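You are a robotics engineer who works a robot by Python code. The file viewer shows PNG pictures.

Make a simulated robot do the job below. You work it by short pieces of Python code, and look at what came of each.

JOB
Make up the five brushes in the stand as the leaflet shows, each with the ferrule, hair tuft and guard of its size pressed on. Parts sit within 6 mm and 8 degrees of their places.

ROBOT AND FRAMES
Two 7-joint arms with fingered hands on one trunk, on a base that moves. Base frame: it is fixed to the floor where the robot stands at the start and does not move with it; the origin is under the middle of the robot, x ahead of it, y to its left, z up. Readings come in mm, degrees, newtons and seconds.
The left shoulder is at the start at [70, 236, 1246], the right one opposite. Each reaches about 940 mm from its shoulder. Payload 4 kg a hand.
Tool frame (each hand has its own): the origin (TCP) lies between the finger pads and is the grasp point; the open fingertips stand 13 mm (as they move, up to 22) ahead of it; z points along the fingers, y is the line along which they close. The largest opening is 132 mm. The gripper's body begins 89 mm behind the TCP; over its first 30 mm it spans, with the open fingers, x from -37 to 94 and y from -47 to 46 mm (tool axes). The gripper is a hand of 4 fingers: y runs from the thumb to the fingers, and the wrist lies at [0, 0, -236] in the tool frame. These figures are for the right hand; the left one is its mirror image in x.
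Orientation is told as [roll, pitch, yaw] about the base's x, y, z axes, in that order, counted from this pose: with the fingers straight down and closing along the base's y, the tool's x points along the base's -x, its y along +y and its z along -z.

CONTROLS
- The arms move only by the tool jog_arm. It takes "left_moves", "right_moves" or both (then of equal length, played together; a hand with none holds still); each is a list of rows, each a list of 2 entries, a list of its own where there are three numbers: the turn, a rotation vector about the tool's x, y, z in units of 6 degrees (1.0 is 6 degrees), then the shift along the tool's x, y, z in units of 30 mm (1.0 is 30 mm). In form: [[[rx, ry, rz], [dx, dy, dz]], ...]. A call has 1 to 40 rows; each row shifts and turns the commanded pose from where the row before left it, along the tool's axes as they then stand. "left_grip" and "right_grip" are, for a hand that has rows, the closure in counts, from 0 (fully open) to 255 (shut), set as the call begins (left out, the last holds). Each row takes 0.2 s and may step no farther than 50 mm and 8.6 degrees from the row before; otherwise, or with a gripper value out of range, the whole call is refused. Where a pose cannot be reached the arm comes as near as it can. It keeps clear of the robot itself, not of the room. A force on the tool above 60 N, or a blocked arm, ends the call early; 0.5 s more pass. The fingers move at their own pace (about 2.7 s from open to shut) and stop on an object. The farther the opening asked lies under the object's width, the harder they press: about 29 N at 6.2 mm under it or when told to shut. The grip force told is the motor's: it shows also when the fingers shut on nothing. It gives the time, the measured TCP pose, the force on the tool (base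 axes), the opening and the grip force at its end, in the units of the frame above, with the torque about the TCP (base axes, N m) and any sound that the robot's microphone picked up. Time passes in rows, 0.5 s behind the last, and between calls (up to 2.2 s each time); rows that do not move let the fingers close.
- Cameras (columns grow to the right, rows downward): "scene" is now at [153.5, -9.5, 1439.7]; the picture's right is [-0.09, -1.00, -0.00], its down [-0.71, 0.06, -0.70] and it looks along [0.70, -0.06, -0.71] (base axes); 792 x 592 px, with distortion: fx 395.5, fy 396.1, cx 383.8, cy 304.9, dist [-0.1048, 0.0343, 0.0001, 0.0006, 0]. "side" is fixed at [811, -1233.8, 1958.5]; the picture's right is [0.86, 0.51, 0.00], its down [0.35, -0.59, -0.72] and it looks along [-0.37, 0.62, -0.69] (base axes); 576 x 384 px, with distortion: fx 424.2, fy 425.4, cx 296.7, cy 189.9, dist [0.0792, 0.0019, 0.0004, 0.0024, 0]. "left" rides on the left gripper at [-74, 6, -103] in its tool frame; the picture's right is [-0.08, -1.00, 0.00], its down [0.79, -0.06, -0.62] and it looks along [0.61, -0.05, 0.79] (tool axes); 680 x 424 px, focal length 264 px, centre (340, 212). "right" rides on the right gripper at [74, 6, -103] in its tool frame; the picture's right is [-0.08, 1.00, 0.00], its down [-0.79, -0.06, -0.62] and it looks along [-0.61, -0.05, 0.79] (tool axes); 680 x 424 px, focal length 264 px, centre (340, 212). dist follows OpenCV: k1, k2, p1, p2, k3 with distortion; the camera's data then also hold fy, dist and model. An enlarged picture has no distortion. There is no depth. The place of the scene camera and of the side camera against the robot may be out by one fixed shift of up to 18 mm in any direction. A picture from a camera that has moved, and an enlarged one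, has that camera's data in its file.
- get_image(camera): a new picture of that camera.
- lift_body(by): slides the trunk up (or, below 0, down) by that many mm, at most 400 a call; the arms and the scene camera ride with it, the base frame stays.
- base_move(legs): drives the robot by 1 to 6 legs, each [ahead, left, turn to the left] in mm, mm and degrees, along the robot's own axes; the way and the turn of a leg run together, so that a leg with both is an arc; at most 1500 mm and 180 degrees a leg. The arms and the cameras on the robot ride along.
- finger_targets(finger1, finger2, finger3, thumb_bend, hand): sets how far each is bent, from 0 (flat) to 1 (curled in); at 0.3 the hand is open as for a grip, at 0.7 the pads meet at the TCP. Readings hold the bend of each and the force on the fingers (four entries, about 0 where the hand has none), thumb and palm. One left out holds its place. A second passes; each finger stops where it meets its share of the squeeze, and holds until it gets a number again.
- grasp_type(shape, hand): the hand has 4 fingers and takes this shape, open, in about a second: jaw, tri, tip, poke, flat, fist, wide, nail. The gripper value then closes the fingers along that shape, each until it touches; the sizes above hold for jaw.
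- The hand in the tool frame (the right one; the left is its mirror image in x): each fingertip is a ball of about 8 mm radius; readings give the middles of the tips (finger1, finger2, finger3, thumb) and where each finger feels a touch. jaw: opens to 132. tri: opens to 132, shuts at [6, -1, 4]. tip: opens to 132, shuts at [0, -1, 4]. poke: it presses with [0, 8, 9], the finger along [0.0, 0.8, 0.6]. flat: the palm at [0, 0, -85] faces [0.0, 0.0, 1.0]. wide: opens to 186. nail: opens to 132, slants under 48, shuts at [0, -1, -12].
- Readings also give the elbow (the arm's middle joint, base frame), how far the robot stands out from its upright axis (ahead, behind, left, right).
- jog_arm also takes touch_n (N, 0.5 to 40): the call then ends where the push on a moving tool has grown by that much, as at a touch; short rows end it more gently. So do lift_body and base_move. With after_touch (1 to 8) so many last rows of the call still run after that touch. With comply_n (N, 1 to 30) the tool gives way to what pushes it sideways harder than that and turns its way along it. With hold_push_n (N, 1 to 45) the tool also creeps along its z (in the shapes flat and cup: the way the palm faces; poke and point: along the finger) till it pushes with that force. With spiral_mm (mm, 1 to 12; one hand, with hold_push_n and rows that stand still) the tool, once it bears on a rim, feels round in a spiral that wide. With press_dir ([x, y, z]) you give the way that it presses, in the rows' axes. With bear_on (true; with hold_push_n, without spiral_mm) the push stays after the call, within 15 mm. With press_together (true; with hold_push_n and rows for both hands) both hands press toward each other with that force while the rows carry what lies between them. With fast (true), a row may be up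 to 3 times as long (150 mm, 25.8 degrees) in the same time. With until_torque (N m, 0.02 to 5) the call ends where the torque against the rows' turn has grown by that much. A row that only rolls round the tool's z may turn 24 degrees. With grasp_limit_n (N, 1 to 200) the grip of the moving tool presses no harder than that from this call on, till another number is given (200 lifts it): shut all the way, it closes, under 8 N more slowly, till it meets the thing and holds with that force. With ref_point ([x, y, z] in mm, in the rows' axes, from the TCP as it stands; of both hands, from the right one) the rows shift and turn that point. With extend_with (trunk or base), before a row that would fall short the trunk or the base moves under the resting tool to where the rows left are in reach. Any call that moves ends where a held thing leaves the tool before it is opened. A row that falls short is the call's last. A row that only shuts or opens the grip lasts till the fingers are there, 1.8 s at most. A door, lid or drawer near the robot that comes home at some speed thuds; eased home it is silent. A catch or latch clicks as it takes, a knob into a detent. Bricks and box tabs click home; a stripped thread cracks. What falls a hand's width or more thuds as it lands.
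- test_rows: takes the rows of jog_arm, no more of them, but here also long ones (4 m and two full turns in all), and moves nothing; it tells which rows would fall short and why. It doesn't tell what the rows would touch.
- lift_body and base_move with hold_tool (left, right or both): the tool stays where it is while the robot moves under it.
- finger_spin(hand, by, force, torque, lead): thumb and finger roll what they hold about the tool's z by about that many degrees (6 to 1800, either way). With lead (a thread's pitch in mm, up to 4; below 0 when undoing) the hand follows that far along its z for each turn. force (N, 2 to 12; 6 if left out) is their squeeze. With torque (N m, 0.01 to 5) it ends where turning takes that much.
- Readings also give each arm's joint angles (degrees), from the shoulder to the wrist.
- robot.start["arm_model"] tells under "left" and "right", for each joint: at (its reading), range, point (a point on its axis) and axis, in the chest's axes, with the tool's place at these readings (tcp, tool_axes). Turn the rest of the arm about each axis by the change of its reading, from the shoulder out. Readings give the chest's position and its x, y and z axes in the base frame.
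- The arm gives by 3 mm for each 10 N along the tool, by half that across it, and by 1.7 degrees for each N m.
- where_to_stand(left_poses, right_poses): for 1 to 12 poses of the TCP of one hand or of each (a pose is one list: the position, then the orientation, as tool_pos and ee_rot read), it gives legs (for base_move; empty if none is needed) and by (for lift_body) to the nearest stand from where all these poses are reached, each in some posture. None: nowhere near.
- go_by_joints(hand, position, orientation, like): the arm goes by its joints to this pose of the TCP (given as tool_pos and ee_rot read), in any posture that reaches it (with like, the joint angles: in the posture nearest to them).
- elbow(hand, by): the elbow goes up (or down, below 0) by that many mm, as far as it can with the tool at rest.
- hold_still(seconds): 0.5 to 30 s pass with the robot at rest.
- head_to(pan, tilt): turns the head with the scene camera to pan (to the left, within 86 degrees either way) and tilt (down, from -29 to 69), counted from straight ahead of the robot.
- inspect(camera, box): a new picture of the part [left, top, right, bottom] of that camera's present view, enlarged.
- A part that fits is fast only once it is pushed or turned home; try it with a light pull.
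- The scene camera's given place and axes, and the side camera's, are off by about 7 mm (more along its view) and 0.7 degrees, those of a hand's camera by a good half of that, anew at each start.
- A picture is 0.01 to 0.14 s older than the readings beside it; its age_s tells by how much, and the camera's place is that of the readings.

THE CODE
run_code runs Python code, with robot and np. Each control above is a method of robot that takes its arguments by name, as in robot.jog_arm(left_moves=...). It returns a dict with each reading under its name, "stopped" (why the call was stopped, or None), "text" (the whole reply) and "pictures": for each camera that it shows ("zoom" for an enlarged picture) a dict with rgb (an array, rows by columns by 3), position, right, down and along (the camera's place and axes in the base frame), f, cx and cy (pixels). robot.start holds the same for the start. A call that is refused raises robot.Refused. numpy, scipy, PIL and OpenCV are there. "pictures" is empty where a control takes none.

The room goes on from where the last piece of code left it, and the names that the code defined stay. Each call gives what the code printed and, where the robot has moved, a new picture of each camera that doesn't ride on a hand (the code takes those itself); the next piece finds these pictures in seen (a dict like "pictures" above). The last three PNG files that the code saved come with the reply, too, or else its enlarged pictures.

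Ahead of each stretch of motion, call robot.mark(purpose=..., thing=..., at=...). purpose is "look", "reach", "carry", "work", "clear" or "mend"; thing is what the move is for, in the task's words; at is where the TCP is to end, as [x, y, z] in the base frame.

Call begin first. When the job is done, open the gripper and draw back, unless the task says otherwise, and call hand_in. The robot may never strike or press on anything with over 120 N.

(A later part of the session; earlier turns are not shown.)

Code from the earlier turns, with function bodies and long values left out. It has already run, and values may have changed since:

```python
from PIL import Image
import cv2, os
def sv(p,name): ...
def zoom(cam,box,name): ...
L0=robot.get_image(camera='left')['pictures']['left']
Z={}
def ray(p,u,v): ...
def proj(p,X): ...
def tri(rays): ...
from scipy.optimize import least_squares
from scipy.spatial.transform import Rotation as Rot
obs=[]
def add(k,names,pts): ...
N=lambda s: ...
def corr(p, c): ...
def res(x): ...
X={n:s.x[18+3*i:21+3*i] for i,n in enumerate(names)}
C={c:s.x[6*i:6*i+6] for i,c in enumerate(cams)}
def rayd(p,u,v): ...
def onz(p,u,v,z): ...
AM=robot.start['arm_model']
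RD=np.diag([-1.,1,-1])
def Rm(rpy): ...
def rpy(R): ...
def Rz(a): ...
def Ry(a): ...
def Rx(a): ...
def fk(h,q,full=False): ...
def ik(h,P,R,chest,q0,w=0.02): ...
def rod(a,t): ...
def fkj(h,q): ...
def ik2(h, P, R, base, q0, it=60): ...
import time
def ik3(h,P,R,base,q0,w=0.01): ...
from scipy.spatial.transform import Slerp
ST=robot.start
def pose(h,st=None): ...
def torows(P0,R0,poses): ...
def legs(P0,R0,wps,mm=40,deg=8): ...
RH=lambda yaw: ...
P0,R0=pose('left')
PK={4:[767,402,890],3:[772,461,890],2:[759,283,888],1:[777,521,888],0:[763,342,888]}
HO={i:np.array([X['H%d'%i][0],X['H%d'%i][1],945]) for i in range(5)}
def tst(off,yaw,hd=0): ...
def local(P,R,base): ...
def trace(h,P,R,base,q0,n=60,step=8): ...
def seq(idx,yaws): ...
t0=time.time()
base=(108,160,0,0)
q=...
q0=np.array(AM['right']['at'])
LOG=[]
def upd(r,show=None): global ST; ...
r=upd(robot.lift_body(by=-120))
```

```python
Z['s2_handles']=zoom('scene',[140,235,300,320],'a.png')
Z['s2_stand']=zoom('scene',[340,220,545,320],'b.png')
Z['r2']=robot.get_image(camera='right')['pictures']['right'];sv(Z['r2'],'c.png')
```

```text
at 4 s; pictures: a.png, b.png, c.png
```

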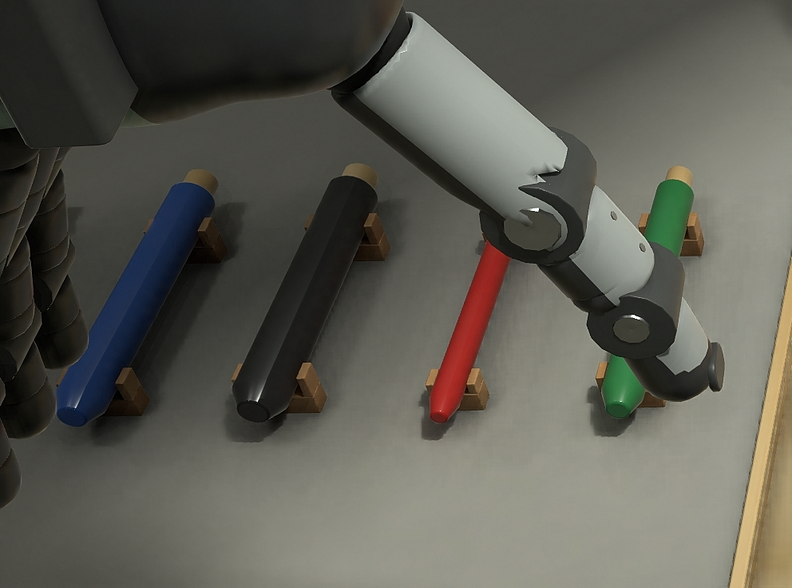

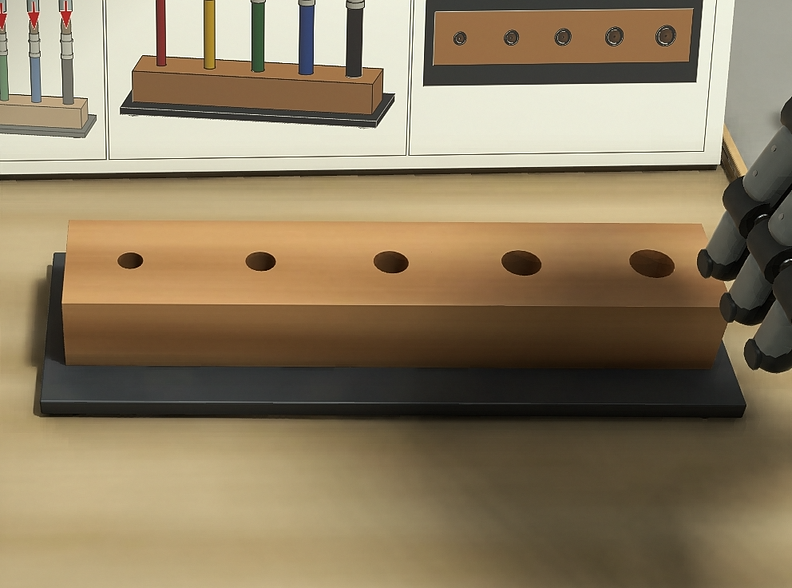

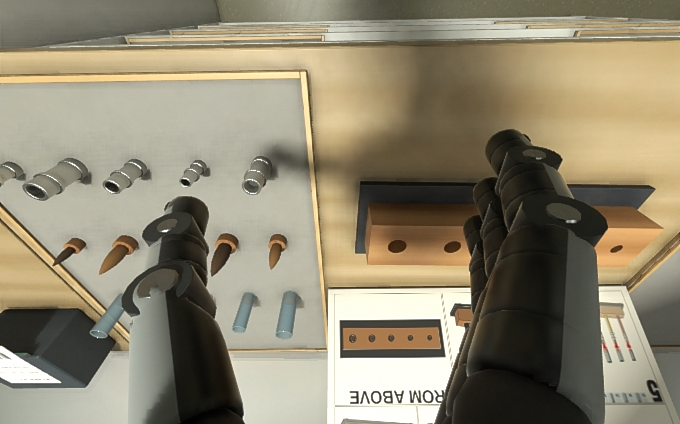

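```python
Z['r2_stand']=zoom('right',[345,175,495,272],'a.png')
Z['r2_parts']=zoom('right',[15,140,305,320],'b.png')
Z['s2_parts']=zoom('scene',[560,225,755,330],'c.png')
```

```text
at 4 s; pictures: a.png, b.png, c.png
```

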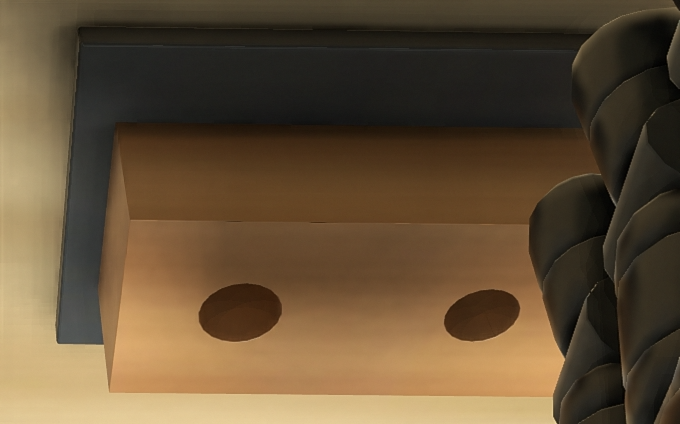

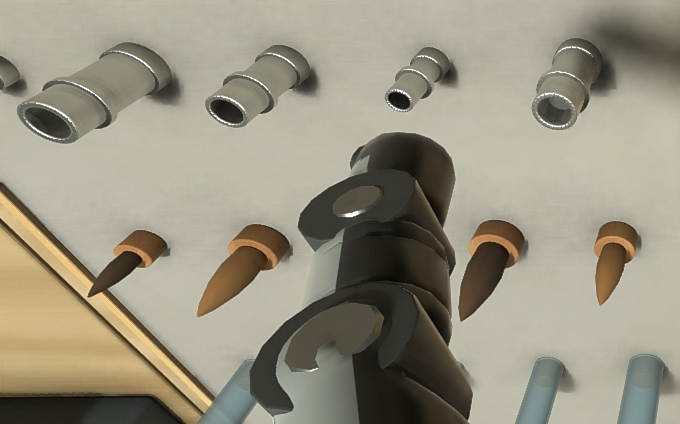

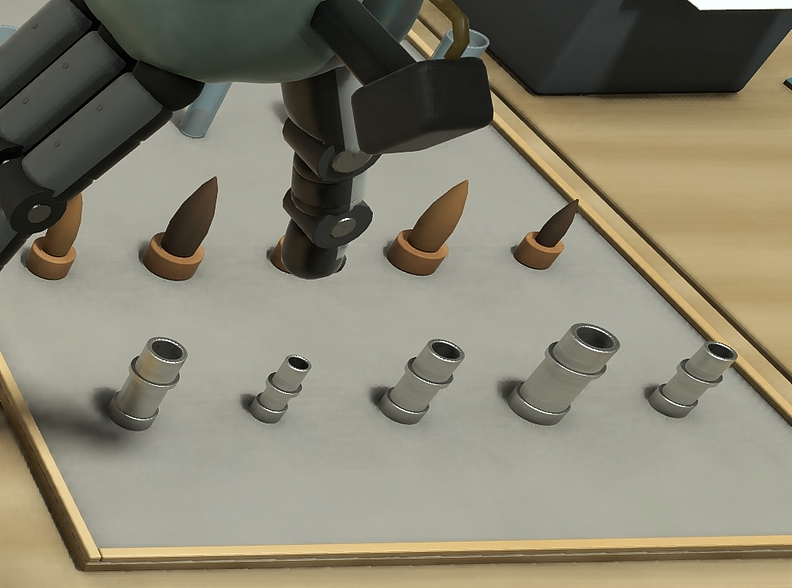

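```python
add('s2_stand',N('H'),[(130.5,260.5),(260.5,261.5),(391,262),(521.5,263),(652,263.5)])
add('s2_stand',['c0','c1','c3','c5'],[(68,220),(702,224),(746,404),(41,401)])
add('r2_stand',['H4','H3','c1','c2','c3','c4'],[(240.5,312.5),(482,315),(109.5,392),(130.5,219.5),(79.5,43),(57.5,343)])
add('r2_parts',N('F'),[(554,111),(399.5,100),(226,111.5),(48,122),None])
add('r2_parts',N('T'),[(601,306),(461.5,321),None,(197.5,317.5),(88.5,297)])
add('s2_parts',N('F'),[(167,349.5),(298.5,363),(445.5,350),(595.5,337.5),(720.5,351.5)])
add('s2_parts',N('T'),[None,(216.5,176.5),None,(467.5,179),(578,198.5)])
add('s2_handles',N('B'),[None,(72,416),(253.5,412),(440,417),(617,410)])
def bundle(verbose=True):
    global X,C,CS
    names=sorted({o[1] for o in obs}); cams='sdrl'
    sts=sorted({o[0].split('_')[0] for o in obs})
    sig={'s':[9,9,11,.6,.6,.6],'d':[9,9,11,.6,.6,.6],'r':[2.5,2.5,3.5,.35,.35,.35],'l':[2.5,2.5,3.5,.35,.35,.35]}
    ss=np.array([.4,.4,.4,.08,.08,.08]);n0=24+6*len(sts)
    keys={o[0] for o in obs}
    def un(x):
        return {c:x[6*i:6*i+6] for i,c in enumerate(cams)},{c:x[24+6*i:30+6*i] for i,c in enumerate(sts)},{n:x[n0+3*i:n0+3+3*i] for i,n in enumerate(names)}
    def res(x):
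        C,CS,X=un(x)
        Q={k:corr(Z[k],C[k[0]]+CS[k.split('_')[0]]) for k in keys}
        r=[(proj(Q[k],X[n])-p)/(2.0 if n[0] in 'BE' else 0.8) for k,n,p in obs]
        r+=[C[c]/sig[c] for c in cams]+[CS[c]/ss for c in sts]
        r.append(np.array([X['H%d'%i][2]-X['H0'][2] for i in range(1,5)]+[X[n][2]-X['H0'][2] for n in('c0','c1','c2')])/0.1)
        r.append(np.array([X[n][2]-X['c3'][2] for n in('c4','c5')])/0.2)
        return np.concatenate(r)
    x0=np.concatenate([np.zeros(n0)]+[X[n] if n in X else tri([ray(Z[k],*p) for k,m,p in obs if m==n])[0] for n in names])
    s=least_squares(res,x0,x_scale='jac');C,CS,X=un(s.x)
    if verbose:
        print('cost',s.cost,len(s.fun));print({c:C[c].round(2).tolist() for c in C});print({c:CS[c].round(2).tolist() for c in CS})
        e=s.fun[:2*len(obs)].reshape(-1,2);print([(o[0],o[1],v.round(1).tolist()) for o,v in zip(obs,e) if np.abs(v).max()>2])
bundle()
for n in sorted(X): print(n,X[n],end='; ')
```

```text
cost 27.419911573373334 293
{'s': [6.93, 7.59, -7.37, -0.25, -0.0, -0.0], 'd': [-6.61, 5.02, -4.57, -0.19, -0.12, 0.14], 'r': [1.14, 0.85, 0.63, -0.06, 0.05, 0.18], 'l': [0.0, -0.0, -0.0, 0.0, -0.0, -0.0]}
{'d': [-0.01, 0.01, -0.01, -0.0, -0.0, 0.0], 'r': [0.11, 0.19, -0.01, -0.05, 0.05, 0.02], 'r2': [-0.08, -0.17, 0.02, 0.05, -0.05, -0.02], 's': [0.03, 0.07, 0.01, -0.01, 0.01, 0.02], 's2': [-0.02, -0.05, -0.02, 0.01, -0.01, -0.02]}
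[]
B0 [718.6 531.7 883.9]; B1 [713.6 471.2 886.2]; B2 [708.9 411.2 887.3]; B3 [705.1 351.2 882.7]; B4 [701.2 292.1 884.1]; E2 [836.4 403.2 886.8]; E3 [832.1 343.2 882.4]; E4 [827.3 283.1 884.7]; F0 [ 648.1 -236.6  908.8]; F1 [ 643.7 -296.3  899.6]; F2 [ 639.4 -356.2  906.1]; F3 [ 634.8 -415.6  912.3]; F4 [ 630.8 -475.8  902.6]; G0 [ 858.2 -251.4  928.2]; G1 [ 853.6 -311.3  920.5]; G2 [ 849.  -371.   912.8]; G3 [ 844.6 -430.8  916.6]; G4 [ 840.4 -490.6  924.2]; H0 [753.8 112.4 908.8]; H1 [747.9  56.8 908.8]; H2 [742.1   0.8 908.8]; H3 [736.2 -55.  908.8]; H4 [ 730.4 -110.8  908.8]; T0 [ 747.5 -243.2  914.9]; T1 [ 743.7 -303.6  922.3]; T2 [ 739.2 -363.4  910.5]; T3 [ 735.1 -422.9  918.6]; T4 [ 730.9 -483.   905.9]; c0 [784.4 137.7 908.8]; c1 [ 755.3 -141.5  908.8]; c2 [ 699.6 -135.9  908.8]; c3 [ 677.  -143.4  872.7]; c4 [ 775.4 -153.6  872.8]; c5 [707.9 154.8 872.7];
at 4 s; pictures: none, as the robot has not moved
```

```python
def flow(P0,R0,wps,mm=42,deg=8,round_=35,n=None):
    """smooth path through waypoints (corners rounded), eased at both ends"""
    Ps=[np.array(P0,float)]+[np.array(p,float) for p,_ in wps];Rs=[R0]+[r for _,r in wps]
    seg=[max(np.linalg.norm(Ps[i+1]-Ps[i]),np.degrees(Rot.from_matrix(Rs[i+1]@Rs[i].T).magnitude())*mm/deg,1e-6) for i in range(len(wps))]
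    S=np.concatenate([[0],np.cumsum(seg)]);L=S[-1]
    sl=Slerp(S,Rot.from_matrix(np.array(Rs)));Pa=np.array(Ps)
    def at(s):
        w=min(round_,s,L-s) if len(wps)>1 else 0
        ss=np.clip(s+np.linspace(-w,w,9),0,L)
        return np.array([np.interp(ss,S,Pa[:,k]).mean() for k in range(3)]),sl(ss).mean().as_matrix()
    def prof(n):
        v=np.minimum(1,np.minimum(np.arange(n)+1,n-np.arange(n))/2.5);return np.cumsum(v)/v.sum()*L,L/v.sum()
    if n is None:
        n=1
        while prof(n)[1]>mm:n+=1
    return [at(min(s,L)) for s in prof(n)[0]]
def plan(h,wps,**k):
    P,R=pose(h);return torows(P,R,flow(P,R,wps,**k))
def test(**k):
    t=robot.test_rows(**k)['text'];ok='fall short' not in t
    if not ok:print(t)
    return ok
def go(h,wps,grip=None,mm=42,deg=8,round_=35,n=None,still=0,show=True,**kw):
    rows=plan(h,wps,mm=mm,deg=deg,round_=round_,n=n)+[[[0,0,0],[0,0,0]]]*still
    assert test(**{h+'_moves':rows})
    a={h+'_moves':rows}
    if grip is not None:a[h+'_grip']=int(grip)
    return upd(robot.jog_arm(**a,**kw),[h] if show else None)
def cnt(mm):return int(round(255*(1-mm/132)))
TY=-4.0
hd=Rz(TY)@[1,0,0]
g=X['B2']+61*hd
lw=[([g[0]-30,g[1]-12,985],Rz(TY)@RD),([g[0],g[1],945],Rz(TY)@RD)]
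rw=[([640,-400,1000],Rz(80)@RD)]
lr=plan('left',lw,n=13);rr=plan('right',rw,n=13)
print(np.abs(np.array(lr)).max(0),np.abs(np.array(rr)).max(0))
if test(left_moves=lr,right_moves=rr):
    robot.mark(purpose='reach',thing='black handle',at=[g[0],g[1],945])
    r=upd(robot.jog_arm(left_moves=lr,right_moves=rr,left_grip=cnt(38)),['left','right'])
    Z['l3']=robot.get_image(camera='left')['pictures']['left'];sv(Z['l3'],'a.png')
    Z['r3']=robot.get_image(camera='right')['pictures']['right'];sv(Z['r3'],'b.png')
```

```text
[[0.  0.  0.1]
 [0.6 0.4 0.4]] [[0.  0.  1.2]
 [0.6 0.7 0. ]]
left t 8.2 pos [770.4, 408.2, 945.9] rot [0.0, 0.0, -4.0] F [0.1, 0.5, 0.3] T [0.01, -0.03, 0.01] gap 37.5 grip 0.1 
  tips [[-22.8, 26.8, 5.2], [0.3, 27.7, 4.9], [22.7, 27.0, 5.4], [-0.1, -27.8, 2.8]] ff [0.1, 0.1, 0.1, 0.0, 0.0, 0.0] 
  q [123.3, 18.4, -137.9, 66.5, -69.6, 42.7, -141.2]
right t 8.2 pos [640.2, -397.6, 1001.9] rot [0.1, -0.1, 79.7] F [0.2, -0.7, -0.4] T [-0.01, -0.01, 0.0] gap 131.8 grip 0.1 
  tips [[22.3, 73.1, 5.1], [0.0, 73.7, 4.8], [-22.5, 73.6, 5.0], [1.0, -75.2, 4.6]] ff [0.0, 0.0, 0.1, 0.0, 0.0, 0.1] 
  q [-32.0, 141.3, 6.2, 73.6, -65.4, 50.2, -66.5]
at 8 s; pictures: scene, side, a.png, b.png
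```

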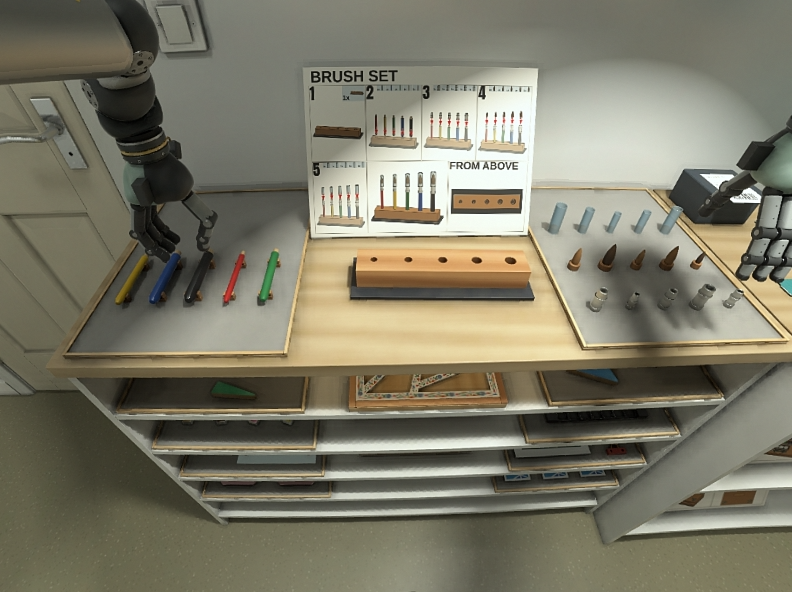

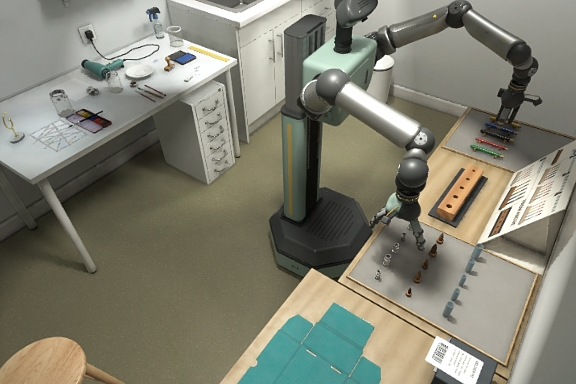

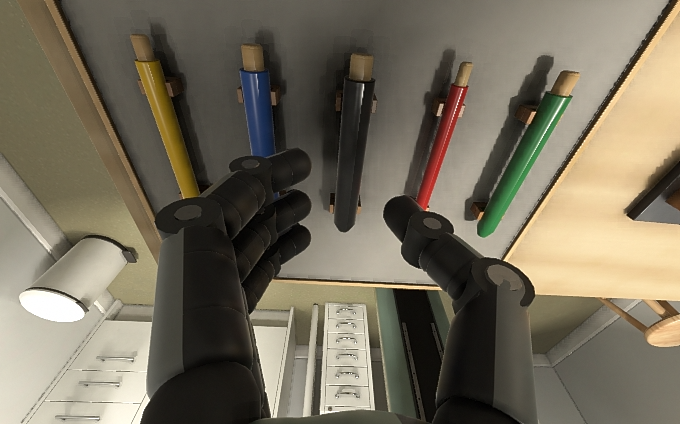

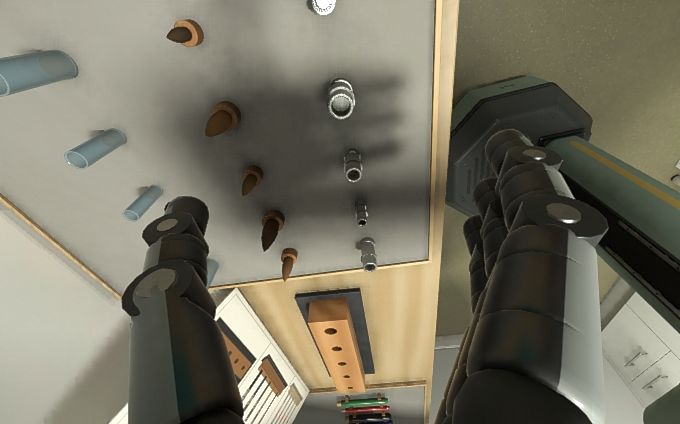

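```python
Z['l3_a']=zoom('left',[225,30,595,260],'a.png')
Z['r3_stand']=zoom('right',[250,280,430,400],'b.png')
Z['r3_parts']=zoom('right',[110,70,450,290],'c.png')
```

```text
at 8 s; pictures: a.png, b.png, c.png
```

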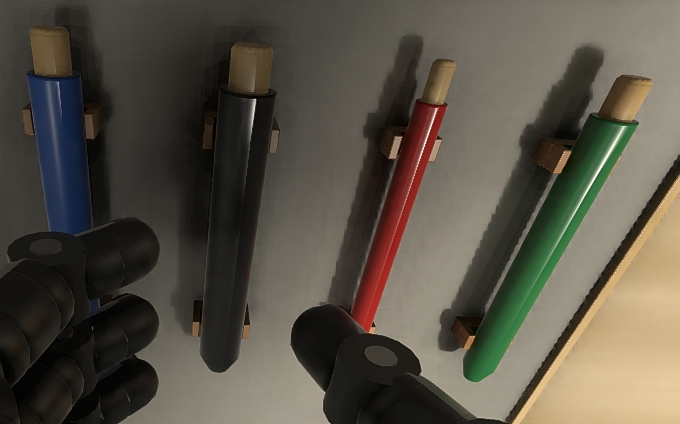

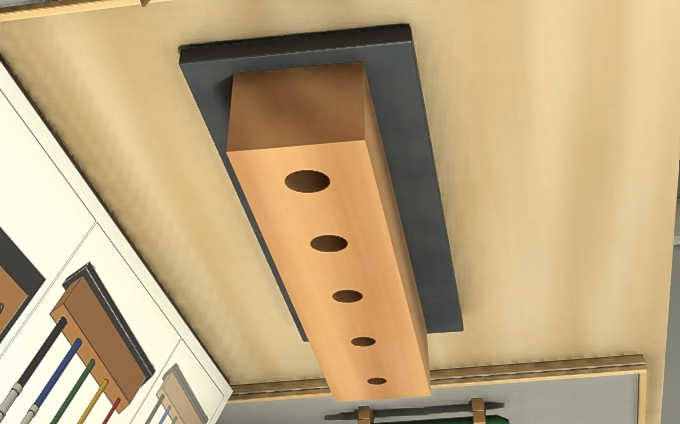

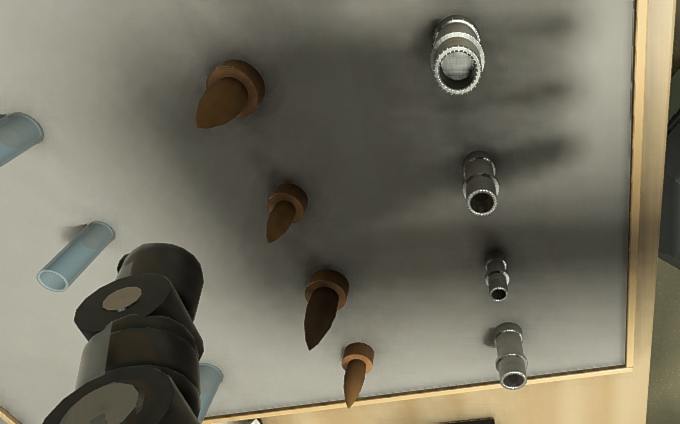

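```python
add('r3_stand',N('H'),[(377,381),(363.5,341.5),(347.5,296),(329,243.5),(307.5,181)])
add('r3_stand',['c0','c1','c2','c3','c4','c5'],[(333,401),(227,151.5),(364.5,140),(411,39.5),(179,62),(463,331)])
add('r3_parts',N('F'),[(513.5,380.5),(499.5,294.5),(482,202.5),(457.5,70),None])
add('r3_parts',N('T'),[(349,408),(309.5,350),(269.5,242),None,None])
add('r3_parts',['G2'],[(51.5,280)])
add('l3_a',N('E'),[None,None,(252,45),(444,62),(635,79)])
bundle()
for n in sorted(X): print(n,X[n],end='; ')
def cam(k): 
    s=k.split('_')[0];return corr(Z[k],C[k[0]]+CS.get(s,np.zeros(6)))
def basis(a):
    a=np.array(a,float);a/=np.linalg.norm(a);u=np.cross(a,[0.3,0.1,1] if abs(a[2])<.8 else [1,0,0]);u/=np.linalg.norm(u);return a,u,np.cross(a,u)
def circ(c,a,r,n=48):
    a,u,v=basis(a);t=np.linspace(0,2*np.pi,n+1)[:,None];return np.array(c)+r*(np.cos(t)*u+np.sin(t)*v)
def draw(p,curves,name,scale=2,crop=None):
    im=cv2.resize(p['rgb'],None,fx=scale,fy=scale,interpolation=cv2.INTER_CUBIC)
    for c in curves:
        col=(0,255,0)
        if isinstance(c,tuple):c,col=c
        uv=(proj(p,c))*scale-0.5
        cv2.polylines(im,[np.round(uv*16).astype(np.int32)],False,col,1,cv2.LINE_AA,4)
    if crop is not None:im=im[crop[1]*scale:crop[3]*scale,crop[0]*scale:crop[2]*scale]
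    Image.fromarray(im).save(name)
cv=[]
for b,e,rad in (('B2','E2',9),('B3','E3',5),('B4','E4',7)):
    a=X[e]-X[b];L=np.linalg.norm(a);a/=L;print(L,np.degrees(np.arctan2(a[1],a[0])))
    cv+=[circ(X[b]+a*s_,a,r_) for s_,r_ in ((0,rad*.6),(9,rad),(61,rad),(L-14,rad),(L,rad*.7))]
draw(cam('l3_a'),cv,'a.png')
p=cam('l3_a')
for uv in [(241,112),(240,135),(221,312),(221,338)]: print(onz(p,*uv,885)-X['B2'])
```

```text
cost 43.225574719402616 349
{'s': [7.54, 9.33, -7.71, -0.3, -0.03, -0.11], 'd': [-4.23, 4.01, 0.2, -0.18, -0.27, 0.05], 'r': [1.74, -0.87, -1.16, 0.03, 0.08, 0.05], 'l': [-3.55, -2.25, -4.84, 0.18, -0.05, -0.18]}
{'d': [-0.01, 0.01, 0.0, -0.0, -0.0, 0.0], 'l3': [-0.09, -0.06, -0.06, 0.01, -0.0, -0.01], 'r': [0.21, 0.31, 0.12, -0.07, 0.07, 0.03], 'r2': [-0.24, -0.39, 0.05, 0.07, -0.05, -0.01], 'r3': [0.07, 0.06, -0.18, -0.01, -0.02, -0.01], 's': [-0.1, 0.04, 0.11, -0.0, -0.01, 0.02], 's2': [0.12, -0.02, -0.12, -0.0, 0.01, -0.02]}
[('d_stand', 'c3', [2.1, 0.4])]
B0 [712.7 529.1 885. ]; B1 [707.9 468.7 887.4]; B2 [703.4 409.1 888.4]; B3 [699.8 349.5 883.8]; B4 [696.1 290.8 885.1]; E2 [829.8 400.5 888.6]; E3 [825.6 341.6 883.8]; E4 [821.8 282.5 885.2]; F0 [ 644.9 -235.6  909.5]; F1 [ 640.5 -295.   900.5]; F2 [ 636.6 -354.9  906.8]; F3 [ 632.3 -414.4  912.7]; F4 [ 628.2 -474.3  903.3]; G0 [ 854.2 -249.9  928.7]; G1 [ 849.8 -309.6  921.1]; G2 [ 845.5 -369.3  913.3]; G3 [ 841.2 -428.9  917.2]; G4 [ 837.2 -488.5  924.8]; H0 [749.  112.2 909.5]; H1 [743.3  56.8 909.5]; H2 [737.7   1.1 909.5]; H3 [732.  -54.6 909.5]; H4 [ 726.4 -110.1  909.5]; T0 [ 744.1 -242.1  915.2]; T1 [ 740.2 -302.1  923. ]; T2 [ 735.7 -361.8  911.3]; T3 [ 732.1 -421.3  919.2]; T4 [ 728.  -481.2  906.5]; c0 [780.  137.3 909.5]; c1 [ 751.1 -140.7  909.5]; c2 [ 695.9 -135.1  909.5]; c3 [ 673.5 -142.8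  873.3]; c4 [ 771.5 -152.7  873.3]; c5 [703.5 154.4 873.3]; 126.68065804862657 -3.917843965449233
126.09627267036507 -3.6062001020448977
125.97262822223998 -3.7854888217183342
[107.5  -6.9  -3.4]
[100.5  -6.9  -3.4]
[29.6 -2.3 -3.4]
[15.8 -2.6 -3.4]
at 8 s; pictures: a.png
```

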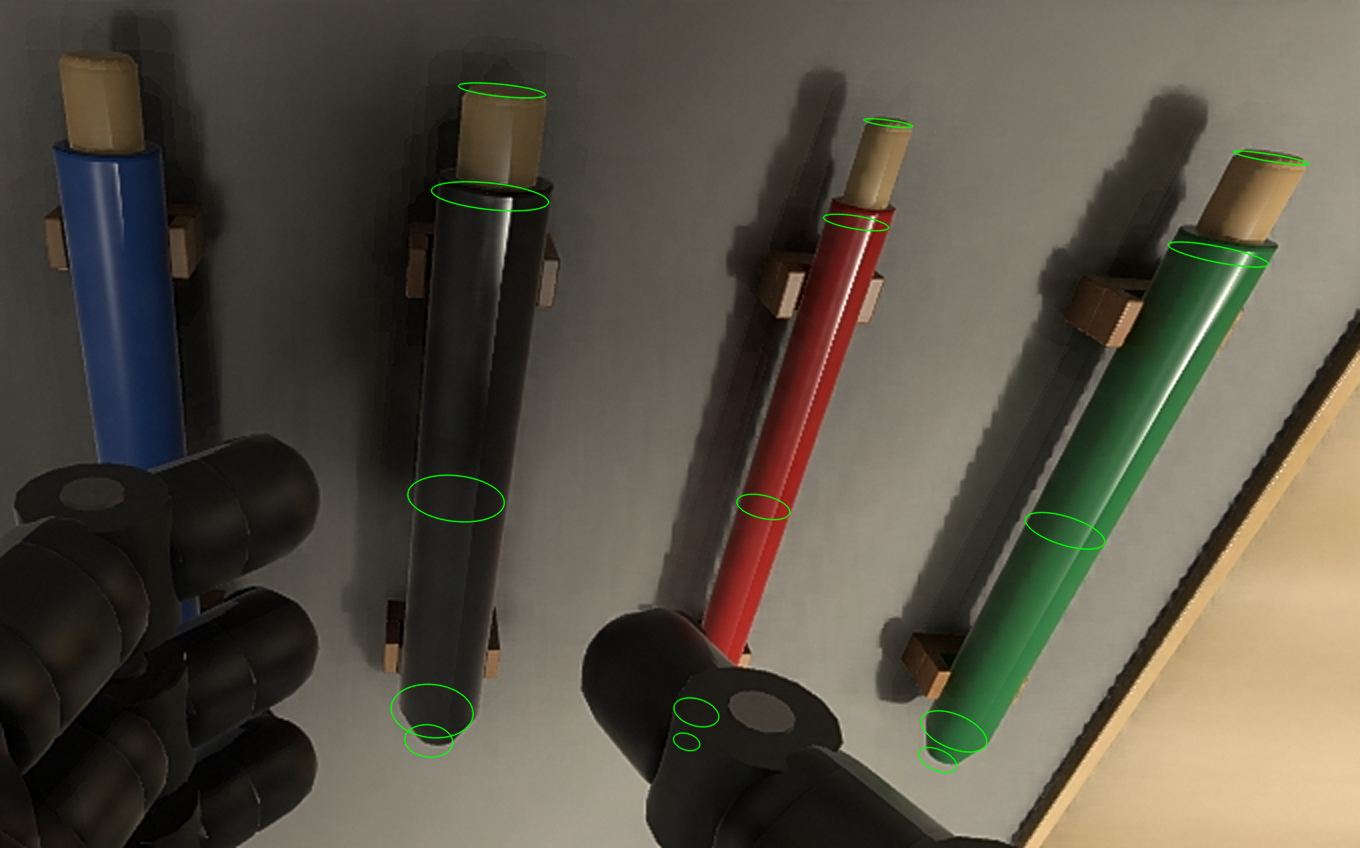

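```python
def sphere(p,c,r):
    d=np.array(c)-p['position'];D=np.linalg.norm(d);return circ(np.array(c)-d*(r/D)**2,d,r*np.sqrt(1-(r/D)**2))
def tips(h,st=None):
    st=st or ST;P,R=pose(h,st);return P+np.array(st[h+'_fingertips'])@R.T
Z['l3_t']=zoom('left',[255,135,455,265],'a.png')
p0=Z['l3_t'];p=cam('l3_t')
draw(p0,[sphere(p0,c,8) for c in tips('left')],'b.png')
draw(p,[sphere(p,c,8) for c in tips('left')],'c.png')
ST3=ST
```

```text
at 8 s; pictures: a.png, b.png, c.png
```

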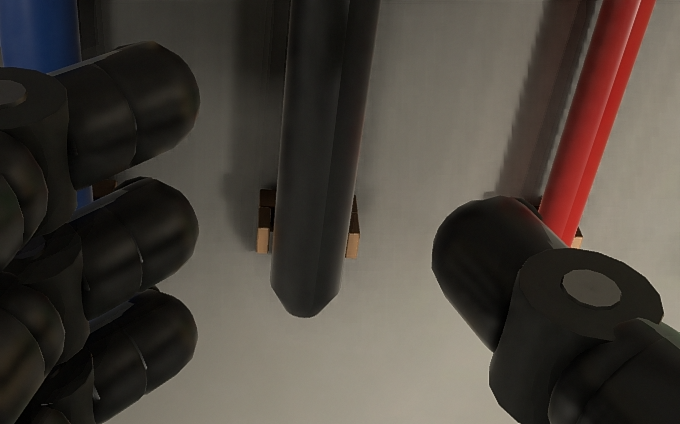

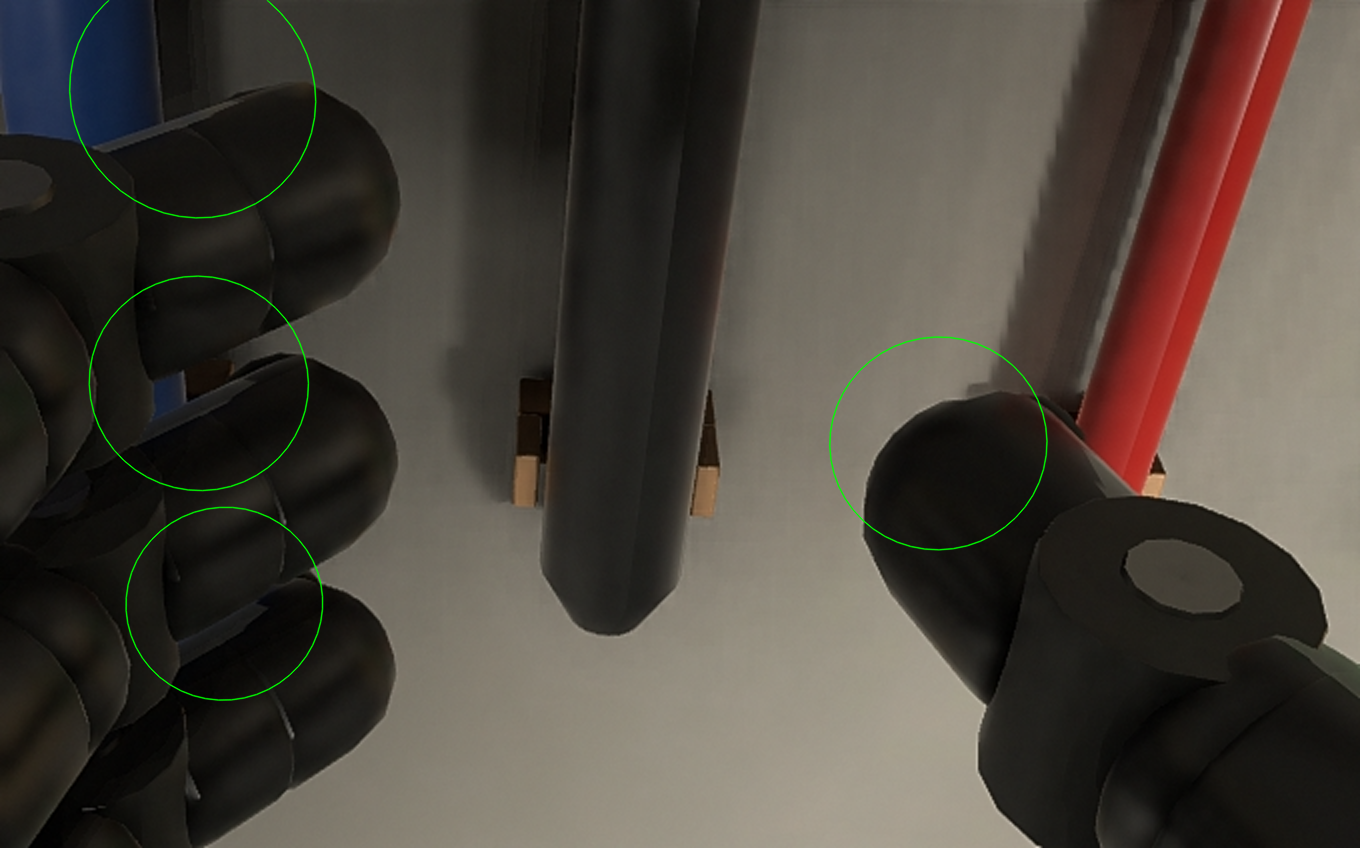

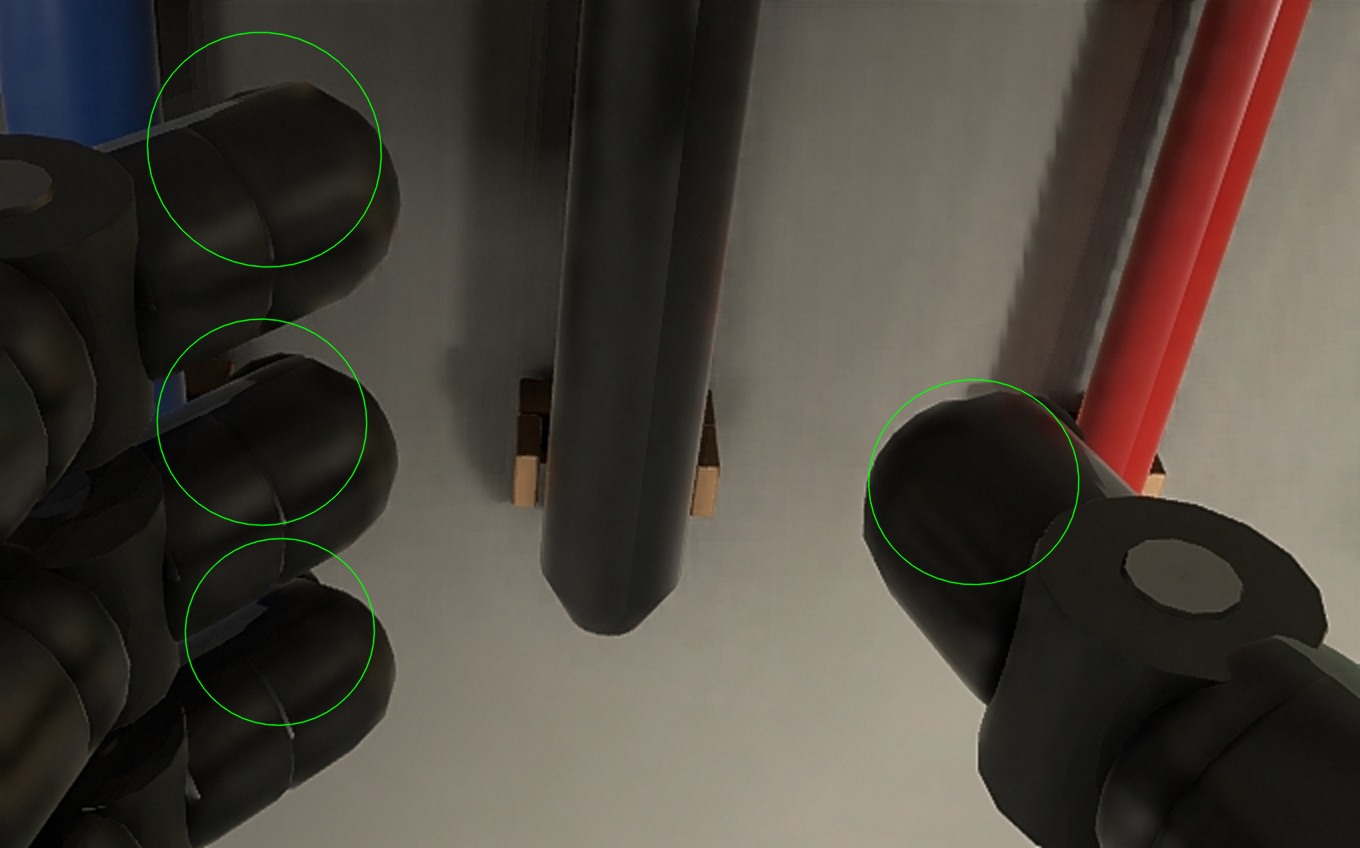

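```python
known=[]
for c,uv in zip(tips('left',ST3),[(141,101),(146,230),(150,336),(487,252)]): known.append(('l3_t',c,uv,3.5))
def bundle(verbose=True):
    global X,C,CS
    names=sorted({o[1] for o in obs}); cams='sdrl'
    sts=sorted({o[0].split('_')[0] for o in obs+known})
    sig={'s':[9,9,12,.6,.6,.6],'d':[9,9,12,.6,.6,.6],'r':[3.5,3.5,5,.35,.35,.35],'l':[3.5,3.5,5,.35,.35,.35]}
    ss=np.array([.4,.4,.4,.08,.08,.08]);n0=24+6*len(sts)
    keys={o[0] for o in obs+known}
    def un(x):
        return {c:x[6*i:6*i+6] for i,c in enumerate(cams)},{c:x[24+6*i:30+6*i] for i,c in enumerate(sts)},{n:x[n0+3*i:n0+3+3*i] for i,n in enumerate(names)}
    def res(x):
        C,CS,X=un(x)
        Q={k:corr(Z[k],C[k[0]]+CS[k.split('_')[0]]) for k in keys}
        r=[(proj(Q[k],X[n])-p)/(2.0 if n[0] in 'BE' else 0.8) for k,n,p in obs]
        r+=[(proj(corr(Z[k],C[k[0]]),c)-uv)/s_ for k,c,uv,s_ in known]
        r+=[C[c]/sig[c] for c in cams]+[CS[c]/ss for c in sts]
        r.append(np.array([X['H%d'%i][2]-X['H0'][2] for i in range(1,5)]+[X[n][2]-X['H0'][2] for n in('c0','c1','c2')])/0.1)
        r.append(np.array([X[n][2]-X['c3'][2] for n in('c4','c5')])/0.2)
        return np.concatenate(r)
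    x0=np.concatenate([np.zeros(n0)]+[X[n] if n in X else tri([ray(Z[k],*p) for k,m,p in obs if m==n])[0] for n in names])
    s=least_squares(res,x0,x_scale='jac');C,CS,X=un(s.x)
    if verbose:
        print('cost',s.cost,len(s.fun));print({c:C[c].round(2).tolist() for c in C});print({c:CS[c].round(2).tolist() for c in CS})
        e=s.fun[:2*len(obs)].reshape(-1,2);print([(o[0],o[1],v.round(1).tolist()) for o,v in zip(obs,e) if np.abs(v).max()>2])
        print('known',s.fun[2*len(obs):2*len(obs)+2*len(known)].round(1))
bundle()
for n in sorted(X): print(n,X[n],end='; ')
cv=[]
for b,e,rad in (('B2','E2',9),('B3','E3',5),('B4','E4',7)):
    a=X[e]-X[b];L=np.linalg.norm(a);a/=L
    cv+=[circ(X[b]+a*s_,a,r_) for s_,r_ in ((0,rad*.6),(9,rad),(61,rad),(L-12,rad),(L,rad*.7))]
p=cam('l3_a');draw(p,cv+[sphere(p,c,8) for c in tips('left')],'a.png')
for uv in [(241,112),(240,135),(221,312),(221,338)]: print(onz(p,*uv,885)-X['B2'])
```

```text
cost 46.10647999614748 357
{'s': [5.98, 8.08, -7.4, -0.32, 0.07, 0.05], 'd': [-7.34, 3.08, 0.74, -0.16, -0.12, 0.22], 'r': [2.38, -0.55, -1.1, 0.03, -0.01, 0.22], 'l': [-4.66, -5.07, -7.67, 0.16, -0.1, 0.23]}
{'d': [-0.01, 0.01, 0.0, -0.0, -0.0, 0.0], 'l3': [-0.11, 0.03, 0.01, -0.0, -0.01, -0.01], 'r': [0.29, 0.21, 0.07, -0.04, 0.09, 0.03], 'r2': [-0.27, -0.24, 0.12, 0.06, -0.05, -0.02], 'r3': [0.01, 0.02, -0.2, -0.01, -0.04, -0.0], 's': [-0.12, 0.08, 0.04, -0.01, -0.01, 0.02], 's2': [0.13, -0.06, -0.05, 0.01, 0.01, -0.02]}
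[('d_stand', 'c3', [2.0, 0.5])]
known [ 0.6 -0.4 -1.2  0.   0.1 -1.4  0.7  1.4]
B0 [716.2 530.  885. ]; B1 [711.1 469.5 887.3]; B2 [706.4 409.8 888.4]; B3 [702.5 350.2 883.8]; B4 [698.6 291.3 885.2]; E2 [833.3 401.  888.2]; E3 [828.7 341.9 883.6]; E4 [824.6 282.5 885.2]; F0 [ 645.2 -235.3  909.7]; F1 [ 640.6 -294.7  900.7]; F2 [ 636.5 -354.6  906.9]; F3 [ 632.  -414.1  912.8]; F4 [ 627.6 -473.9  903.4]; G0 [ 854.6 -250.3  928.8]; G1 [ 849.9 -310.   921.1]; G2 [ 845.4 -369.7  913.3]; G3 [ 840.8 -429.3  917.1]; G4 [ 836.7 -488.8  924.7]; H0 [750.7 112.3 909.6]; H1 [744.8  56.9 909.6]; H2 [739.    1.1 909.7]; H3 [733.1 -54.6 909.6]; H4 [ 727.2 -110.1  909.6]; T0 [ 744.4 -242.2  915.4]; T1 [ 740.3 -302.1  923.1]; T2 [ 735.5 -361.8  911.4]; T3 [ 731.7 -421.3  919.3]; T4 [ 727.5 -481.1  906.6]; c0 [781.8 137.3 909.6]; c1 [ 751.8 -140.7  909.6]; c2 [ 696.7 -135.   909.6]; c3 [ 674.2 -142.6  873.4]; c4 [ 772.2 -152.8  873.4]; c5 [705.3 154.7 873.4]; [108.1  -6.8  -3.4]
[101.1  -6.8  -3.4]
[30.  -1.8 -3.4]
[16.1 -2.  -3.4]
at 8 s; pictures: a.png
```

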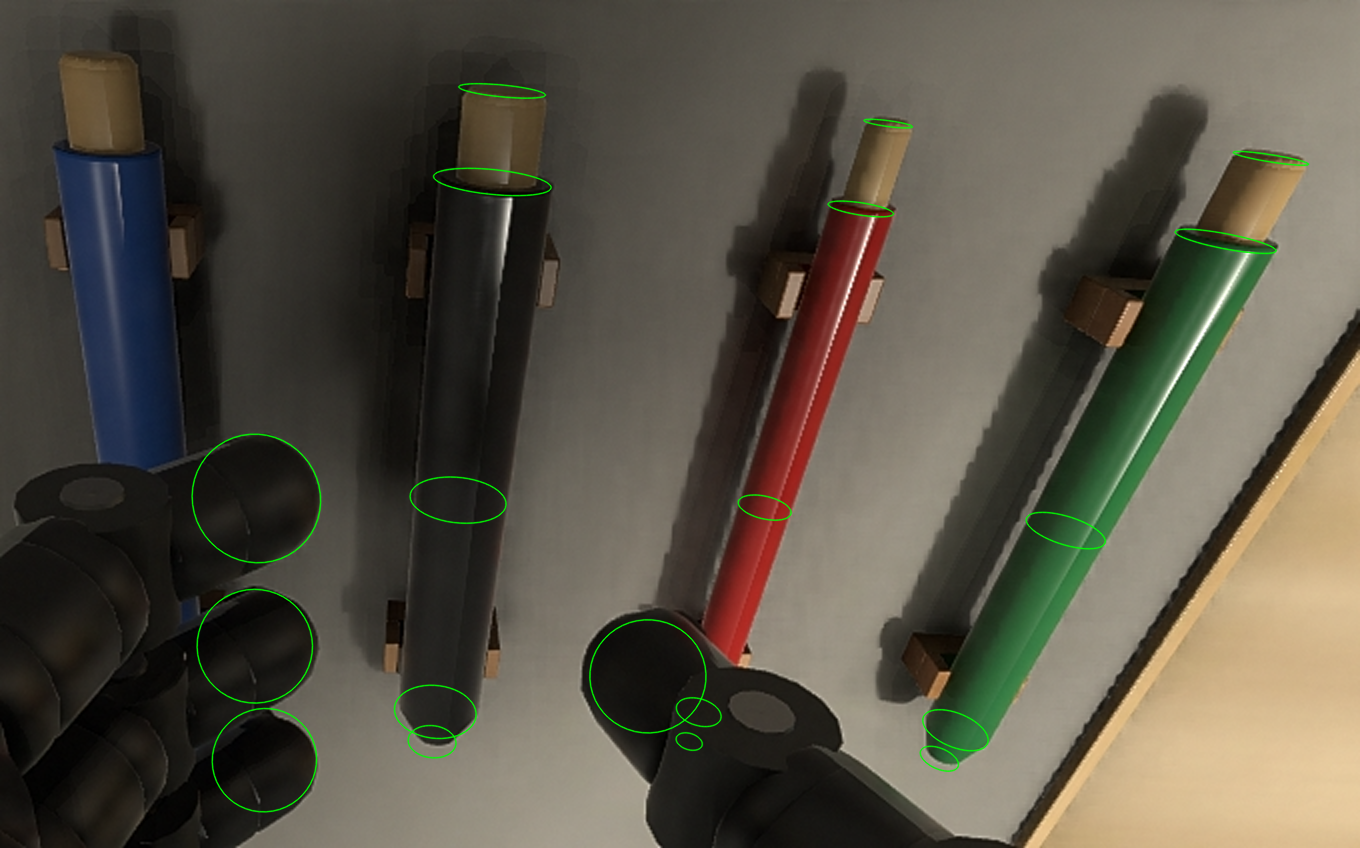

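```python
def hshot(h,key,box=None,name='a.png'):
    if box is None: Z[key]=robot.get_image(camera=h)['pictures'][h];sv(Z[key],name)
    else: Z[key]=zoom(h,box,name)
    return cam(key)
g=np.array([772.0,405.1,892.6])
robot.mark(purpose='reach',thing='black handle',at=g.tolist())
r=go('left',[(g,Rz(-3.9)@RD)],mm=16)
ST4=ST
p=hshot('left','l4_a',[130,0,560,270])
a=X['E2']-X['B2'];L=np.linalg.norm(a);a/=L
draw(p,[circ(X['B2']+a*s_,a,r_) for s_,r_ in ((0,5.4),(9,9),(61,9),(L-12,9),(L,6.3))]+[sphere(p,c,8) for c in tips('left')],'a.png')
```

```text
left t 9.5 pos [771.0, 404.9, 892.0] rot [0.0, 0.0, -4.0] F [-0.1, 0.1, -1.1] T [-0.02, -0.02, 0.02] gap 37.5 grip 0.0 
  tips [[-22.8, 26.8, 5.2], [0.3, 27.7, 4.9], [22.7, 27.0, 5.4], [-0.1, -27.8, 2.8]] ff [0.0, 0.1, 0.0, 0.0, 0.0, 0.0] 
  q [117.1, 20.6, -133.4, 67.3, -68.8, 35.7, -139.8]
at 10 s; pictures: scene, side, a.png
```

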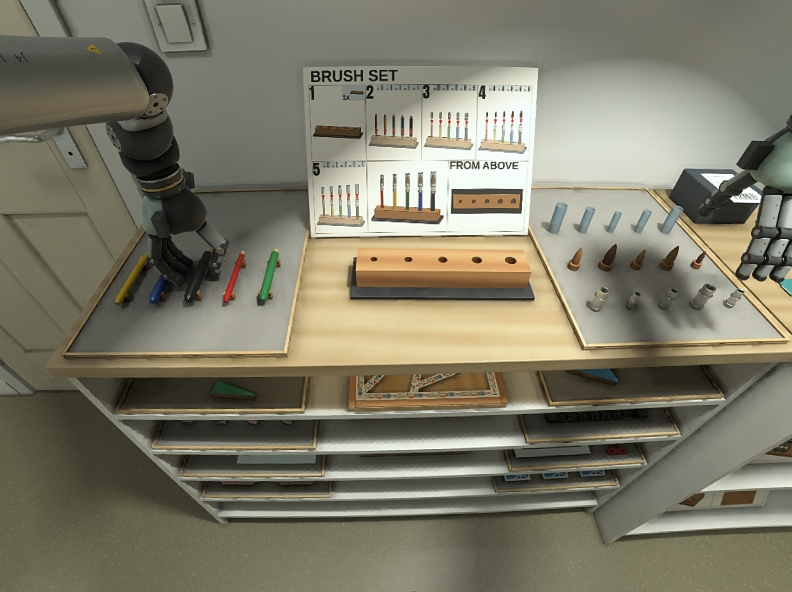

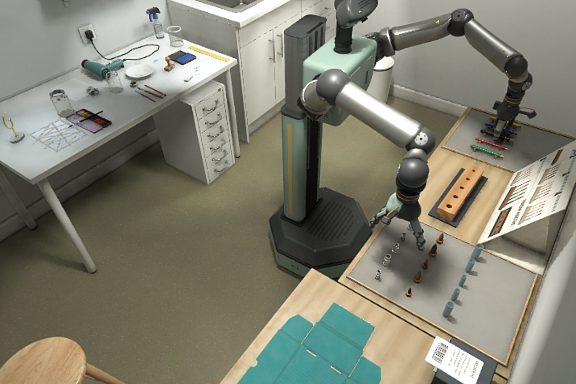

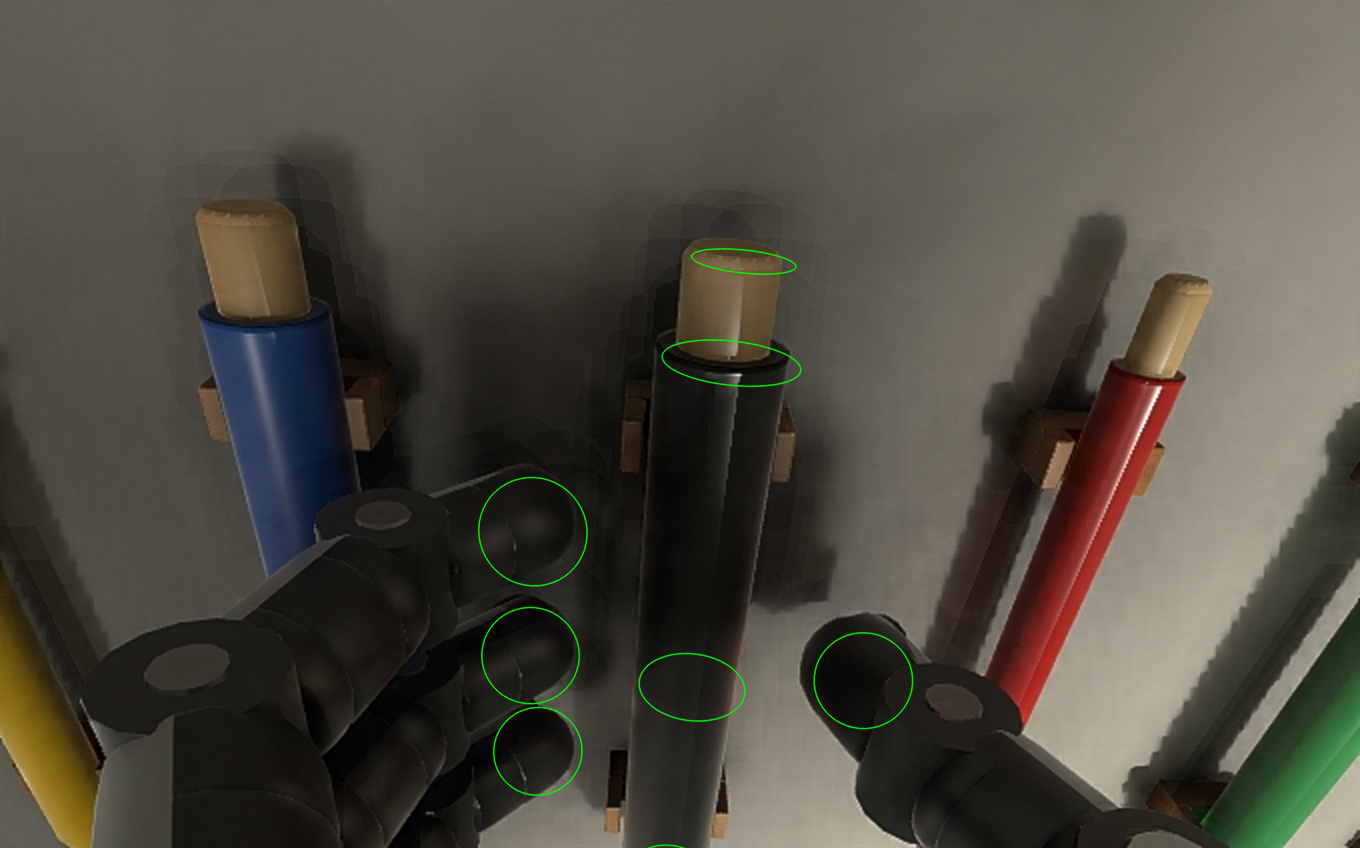

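```python
np.set_printoptions(precision=2,suppress=True,linewidth=170)
def camintool(p,h,st):
    P,R=pose(h,st);return R.T@(p['position']-P),np.degrees(Rot.from_matrix(R.T@np.stack([p['right'],p['down'],p['along']],1)).as_rotvec())
print(camintool(L0,'left',robot.start));print(camintool(Z['l3'],'left',ST3));print(camintool(Z['l3_t'],'left',ST3));print(camintool(Z['l4_a'],'left',ST4))
print(camintool(R0,'right',robot.start)) if isinstance(R0,dict) else None
print(camintool(Z['r_parts'],'right',robot.start));print(camintool(Z['r2'],'right',LOG[1]));print(camintool(Z['r3'],'right',ST3))
for i in range(3):
    r=robot.get_image(camera='left');print(r['pictures']['left']['position'],r['pictures']['left']['age_s'],r.get('left_tool_pos'),r.get('t'))
print(r['text'])
print(ST3['right_tool_pos'],ST4['right_tool_pos'],ST3['chest position'],ST4['chest position'])
```

```text
(array([ -75.22,    5.1 , -102.33]), array([-28.96,  31.14, -90.65]))
(array([ -74.45,    4.8 , -101.9 ]), array([-29.03,  31.33, -90.67]))
(array([ -74.45,    4.8 , -101.9 ]), array([-29.03,  31.33, -90.67]))
(array([ -76.23,    6.53, -102.  ]), array([-28.95,  31.29, -90.63]))
(array([  75.48,    6.  , -102.67]), array([-28.91, -31.19,  90.56]))
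(array([  74.54,    7.86, -103.96]), array([-28.97, -31.31,  90.53]))
(array([  72.64,    5.44, -101.62]), array([-29.05, -31.25,  90.43]))
[847.5 406.1 994. ] 0.045 None None
[847.5 406.1 994. ] 0.045 None None
[847.5 406.1 994. ] 0.045 None None
taken
[640.2, -397.6, 1001.9] [640.7, -397.6, 1001.7] [113.2, 160.3, 1125.7] [113.4, 160.2, 1125.2]
at 10 s; pictures: none, as the robot has not moved
```

```python
ZERO=[[0,0,0],[0,0,0]]
def grip(h,c,limit=None,**kw):
    a={h+'_moves':[ZERO],h+'_grip':int(c)}
    if limit:a['grasp_limit_n']=limit
    return upd(robot.jog_arm(**a,**kw),[h])
r=grip('left',255,16)
print([l for l in r['text'].split('\n') if 'touch' in l or 'sound' in l])
ST5=ST
p=hshot('left','l5_a',[200,40,500,330])
```

```text
left t 11.4 pos [771.5, 405.1, 896.9] rot [0.0, -0.1, -3.9] F [0.2, 2.5, 8.1] T [0.05, -0.02, 0.01] gap 11.7 grip 10.3 
  tips [[-22.6, 9.4, 4.1], [0.5, 10.1, 4.0], [23.5, 9.4, 3.9], [0.1, -7.9, 0.1]] ff [3.5, 3.6, 3.6, 0.1, 9.7, 0.1] 
  q [117.5, 20.5, -133.4, 67.1, -68.9, 35.9, -140.0]
['left_touch: [[-23.0, 6.7, 10.0], [0.8, 5.9, 10.2], [23.2, 6.5, 9.6], [0.0, -6.8, 8.1]]']
at 11 s; pictures: scene, side, a.png
```

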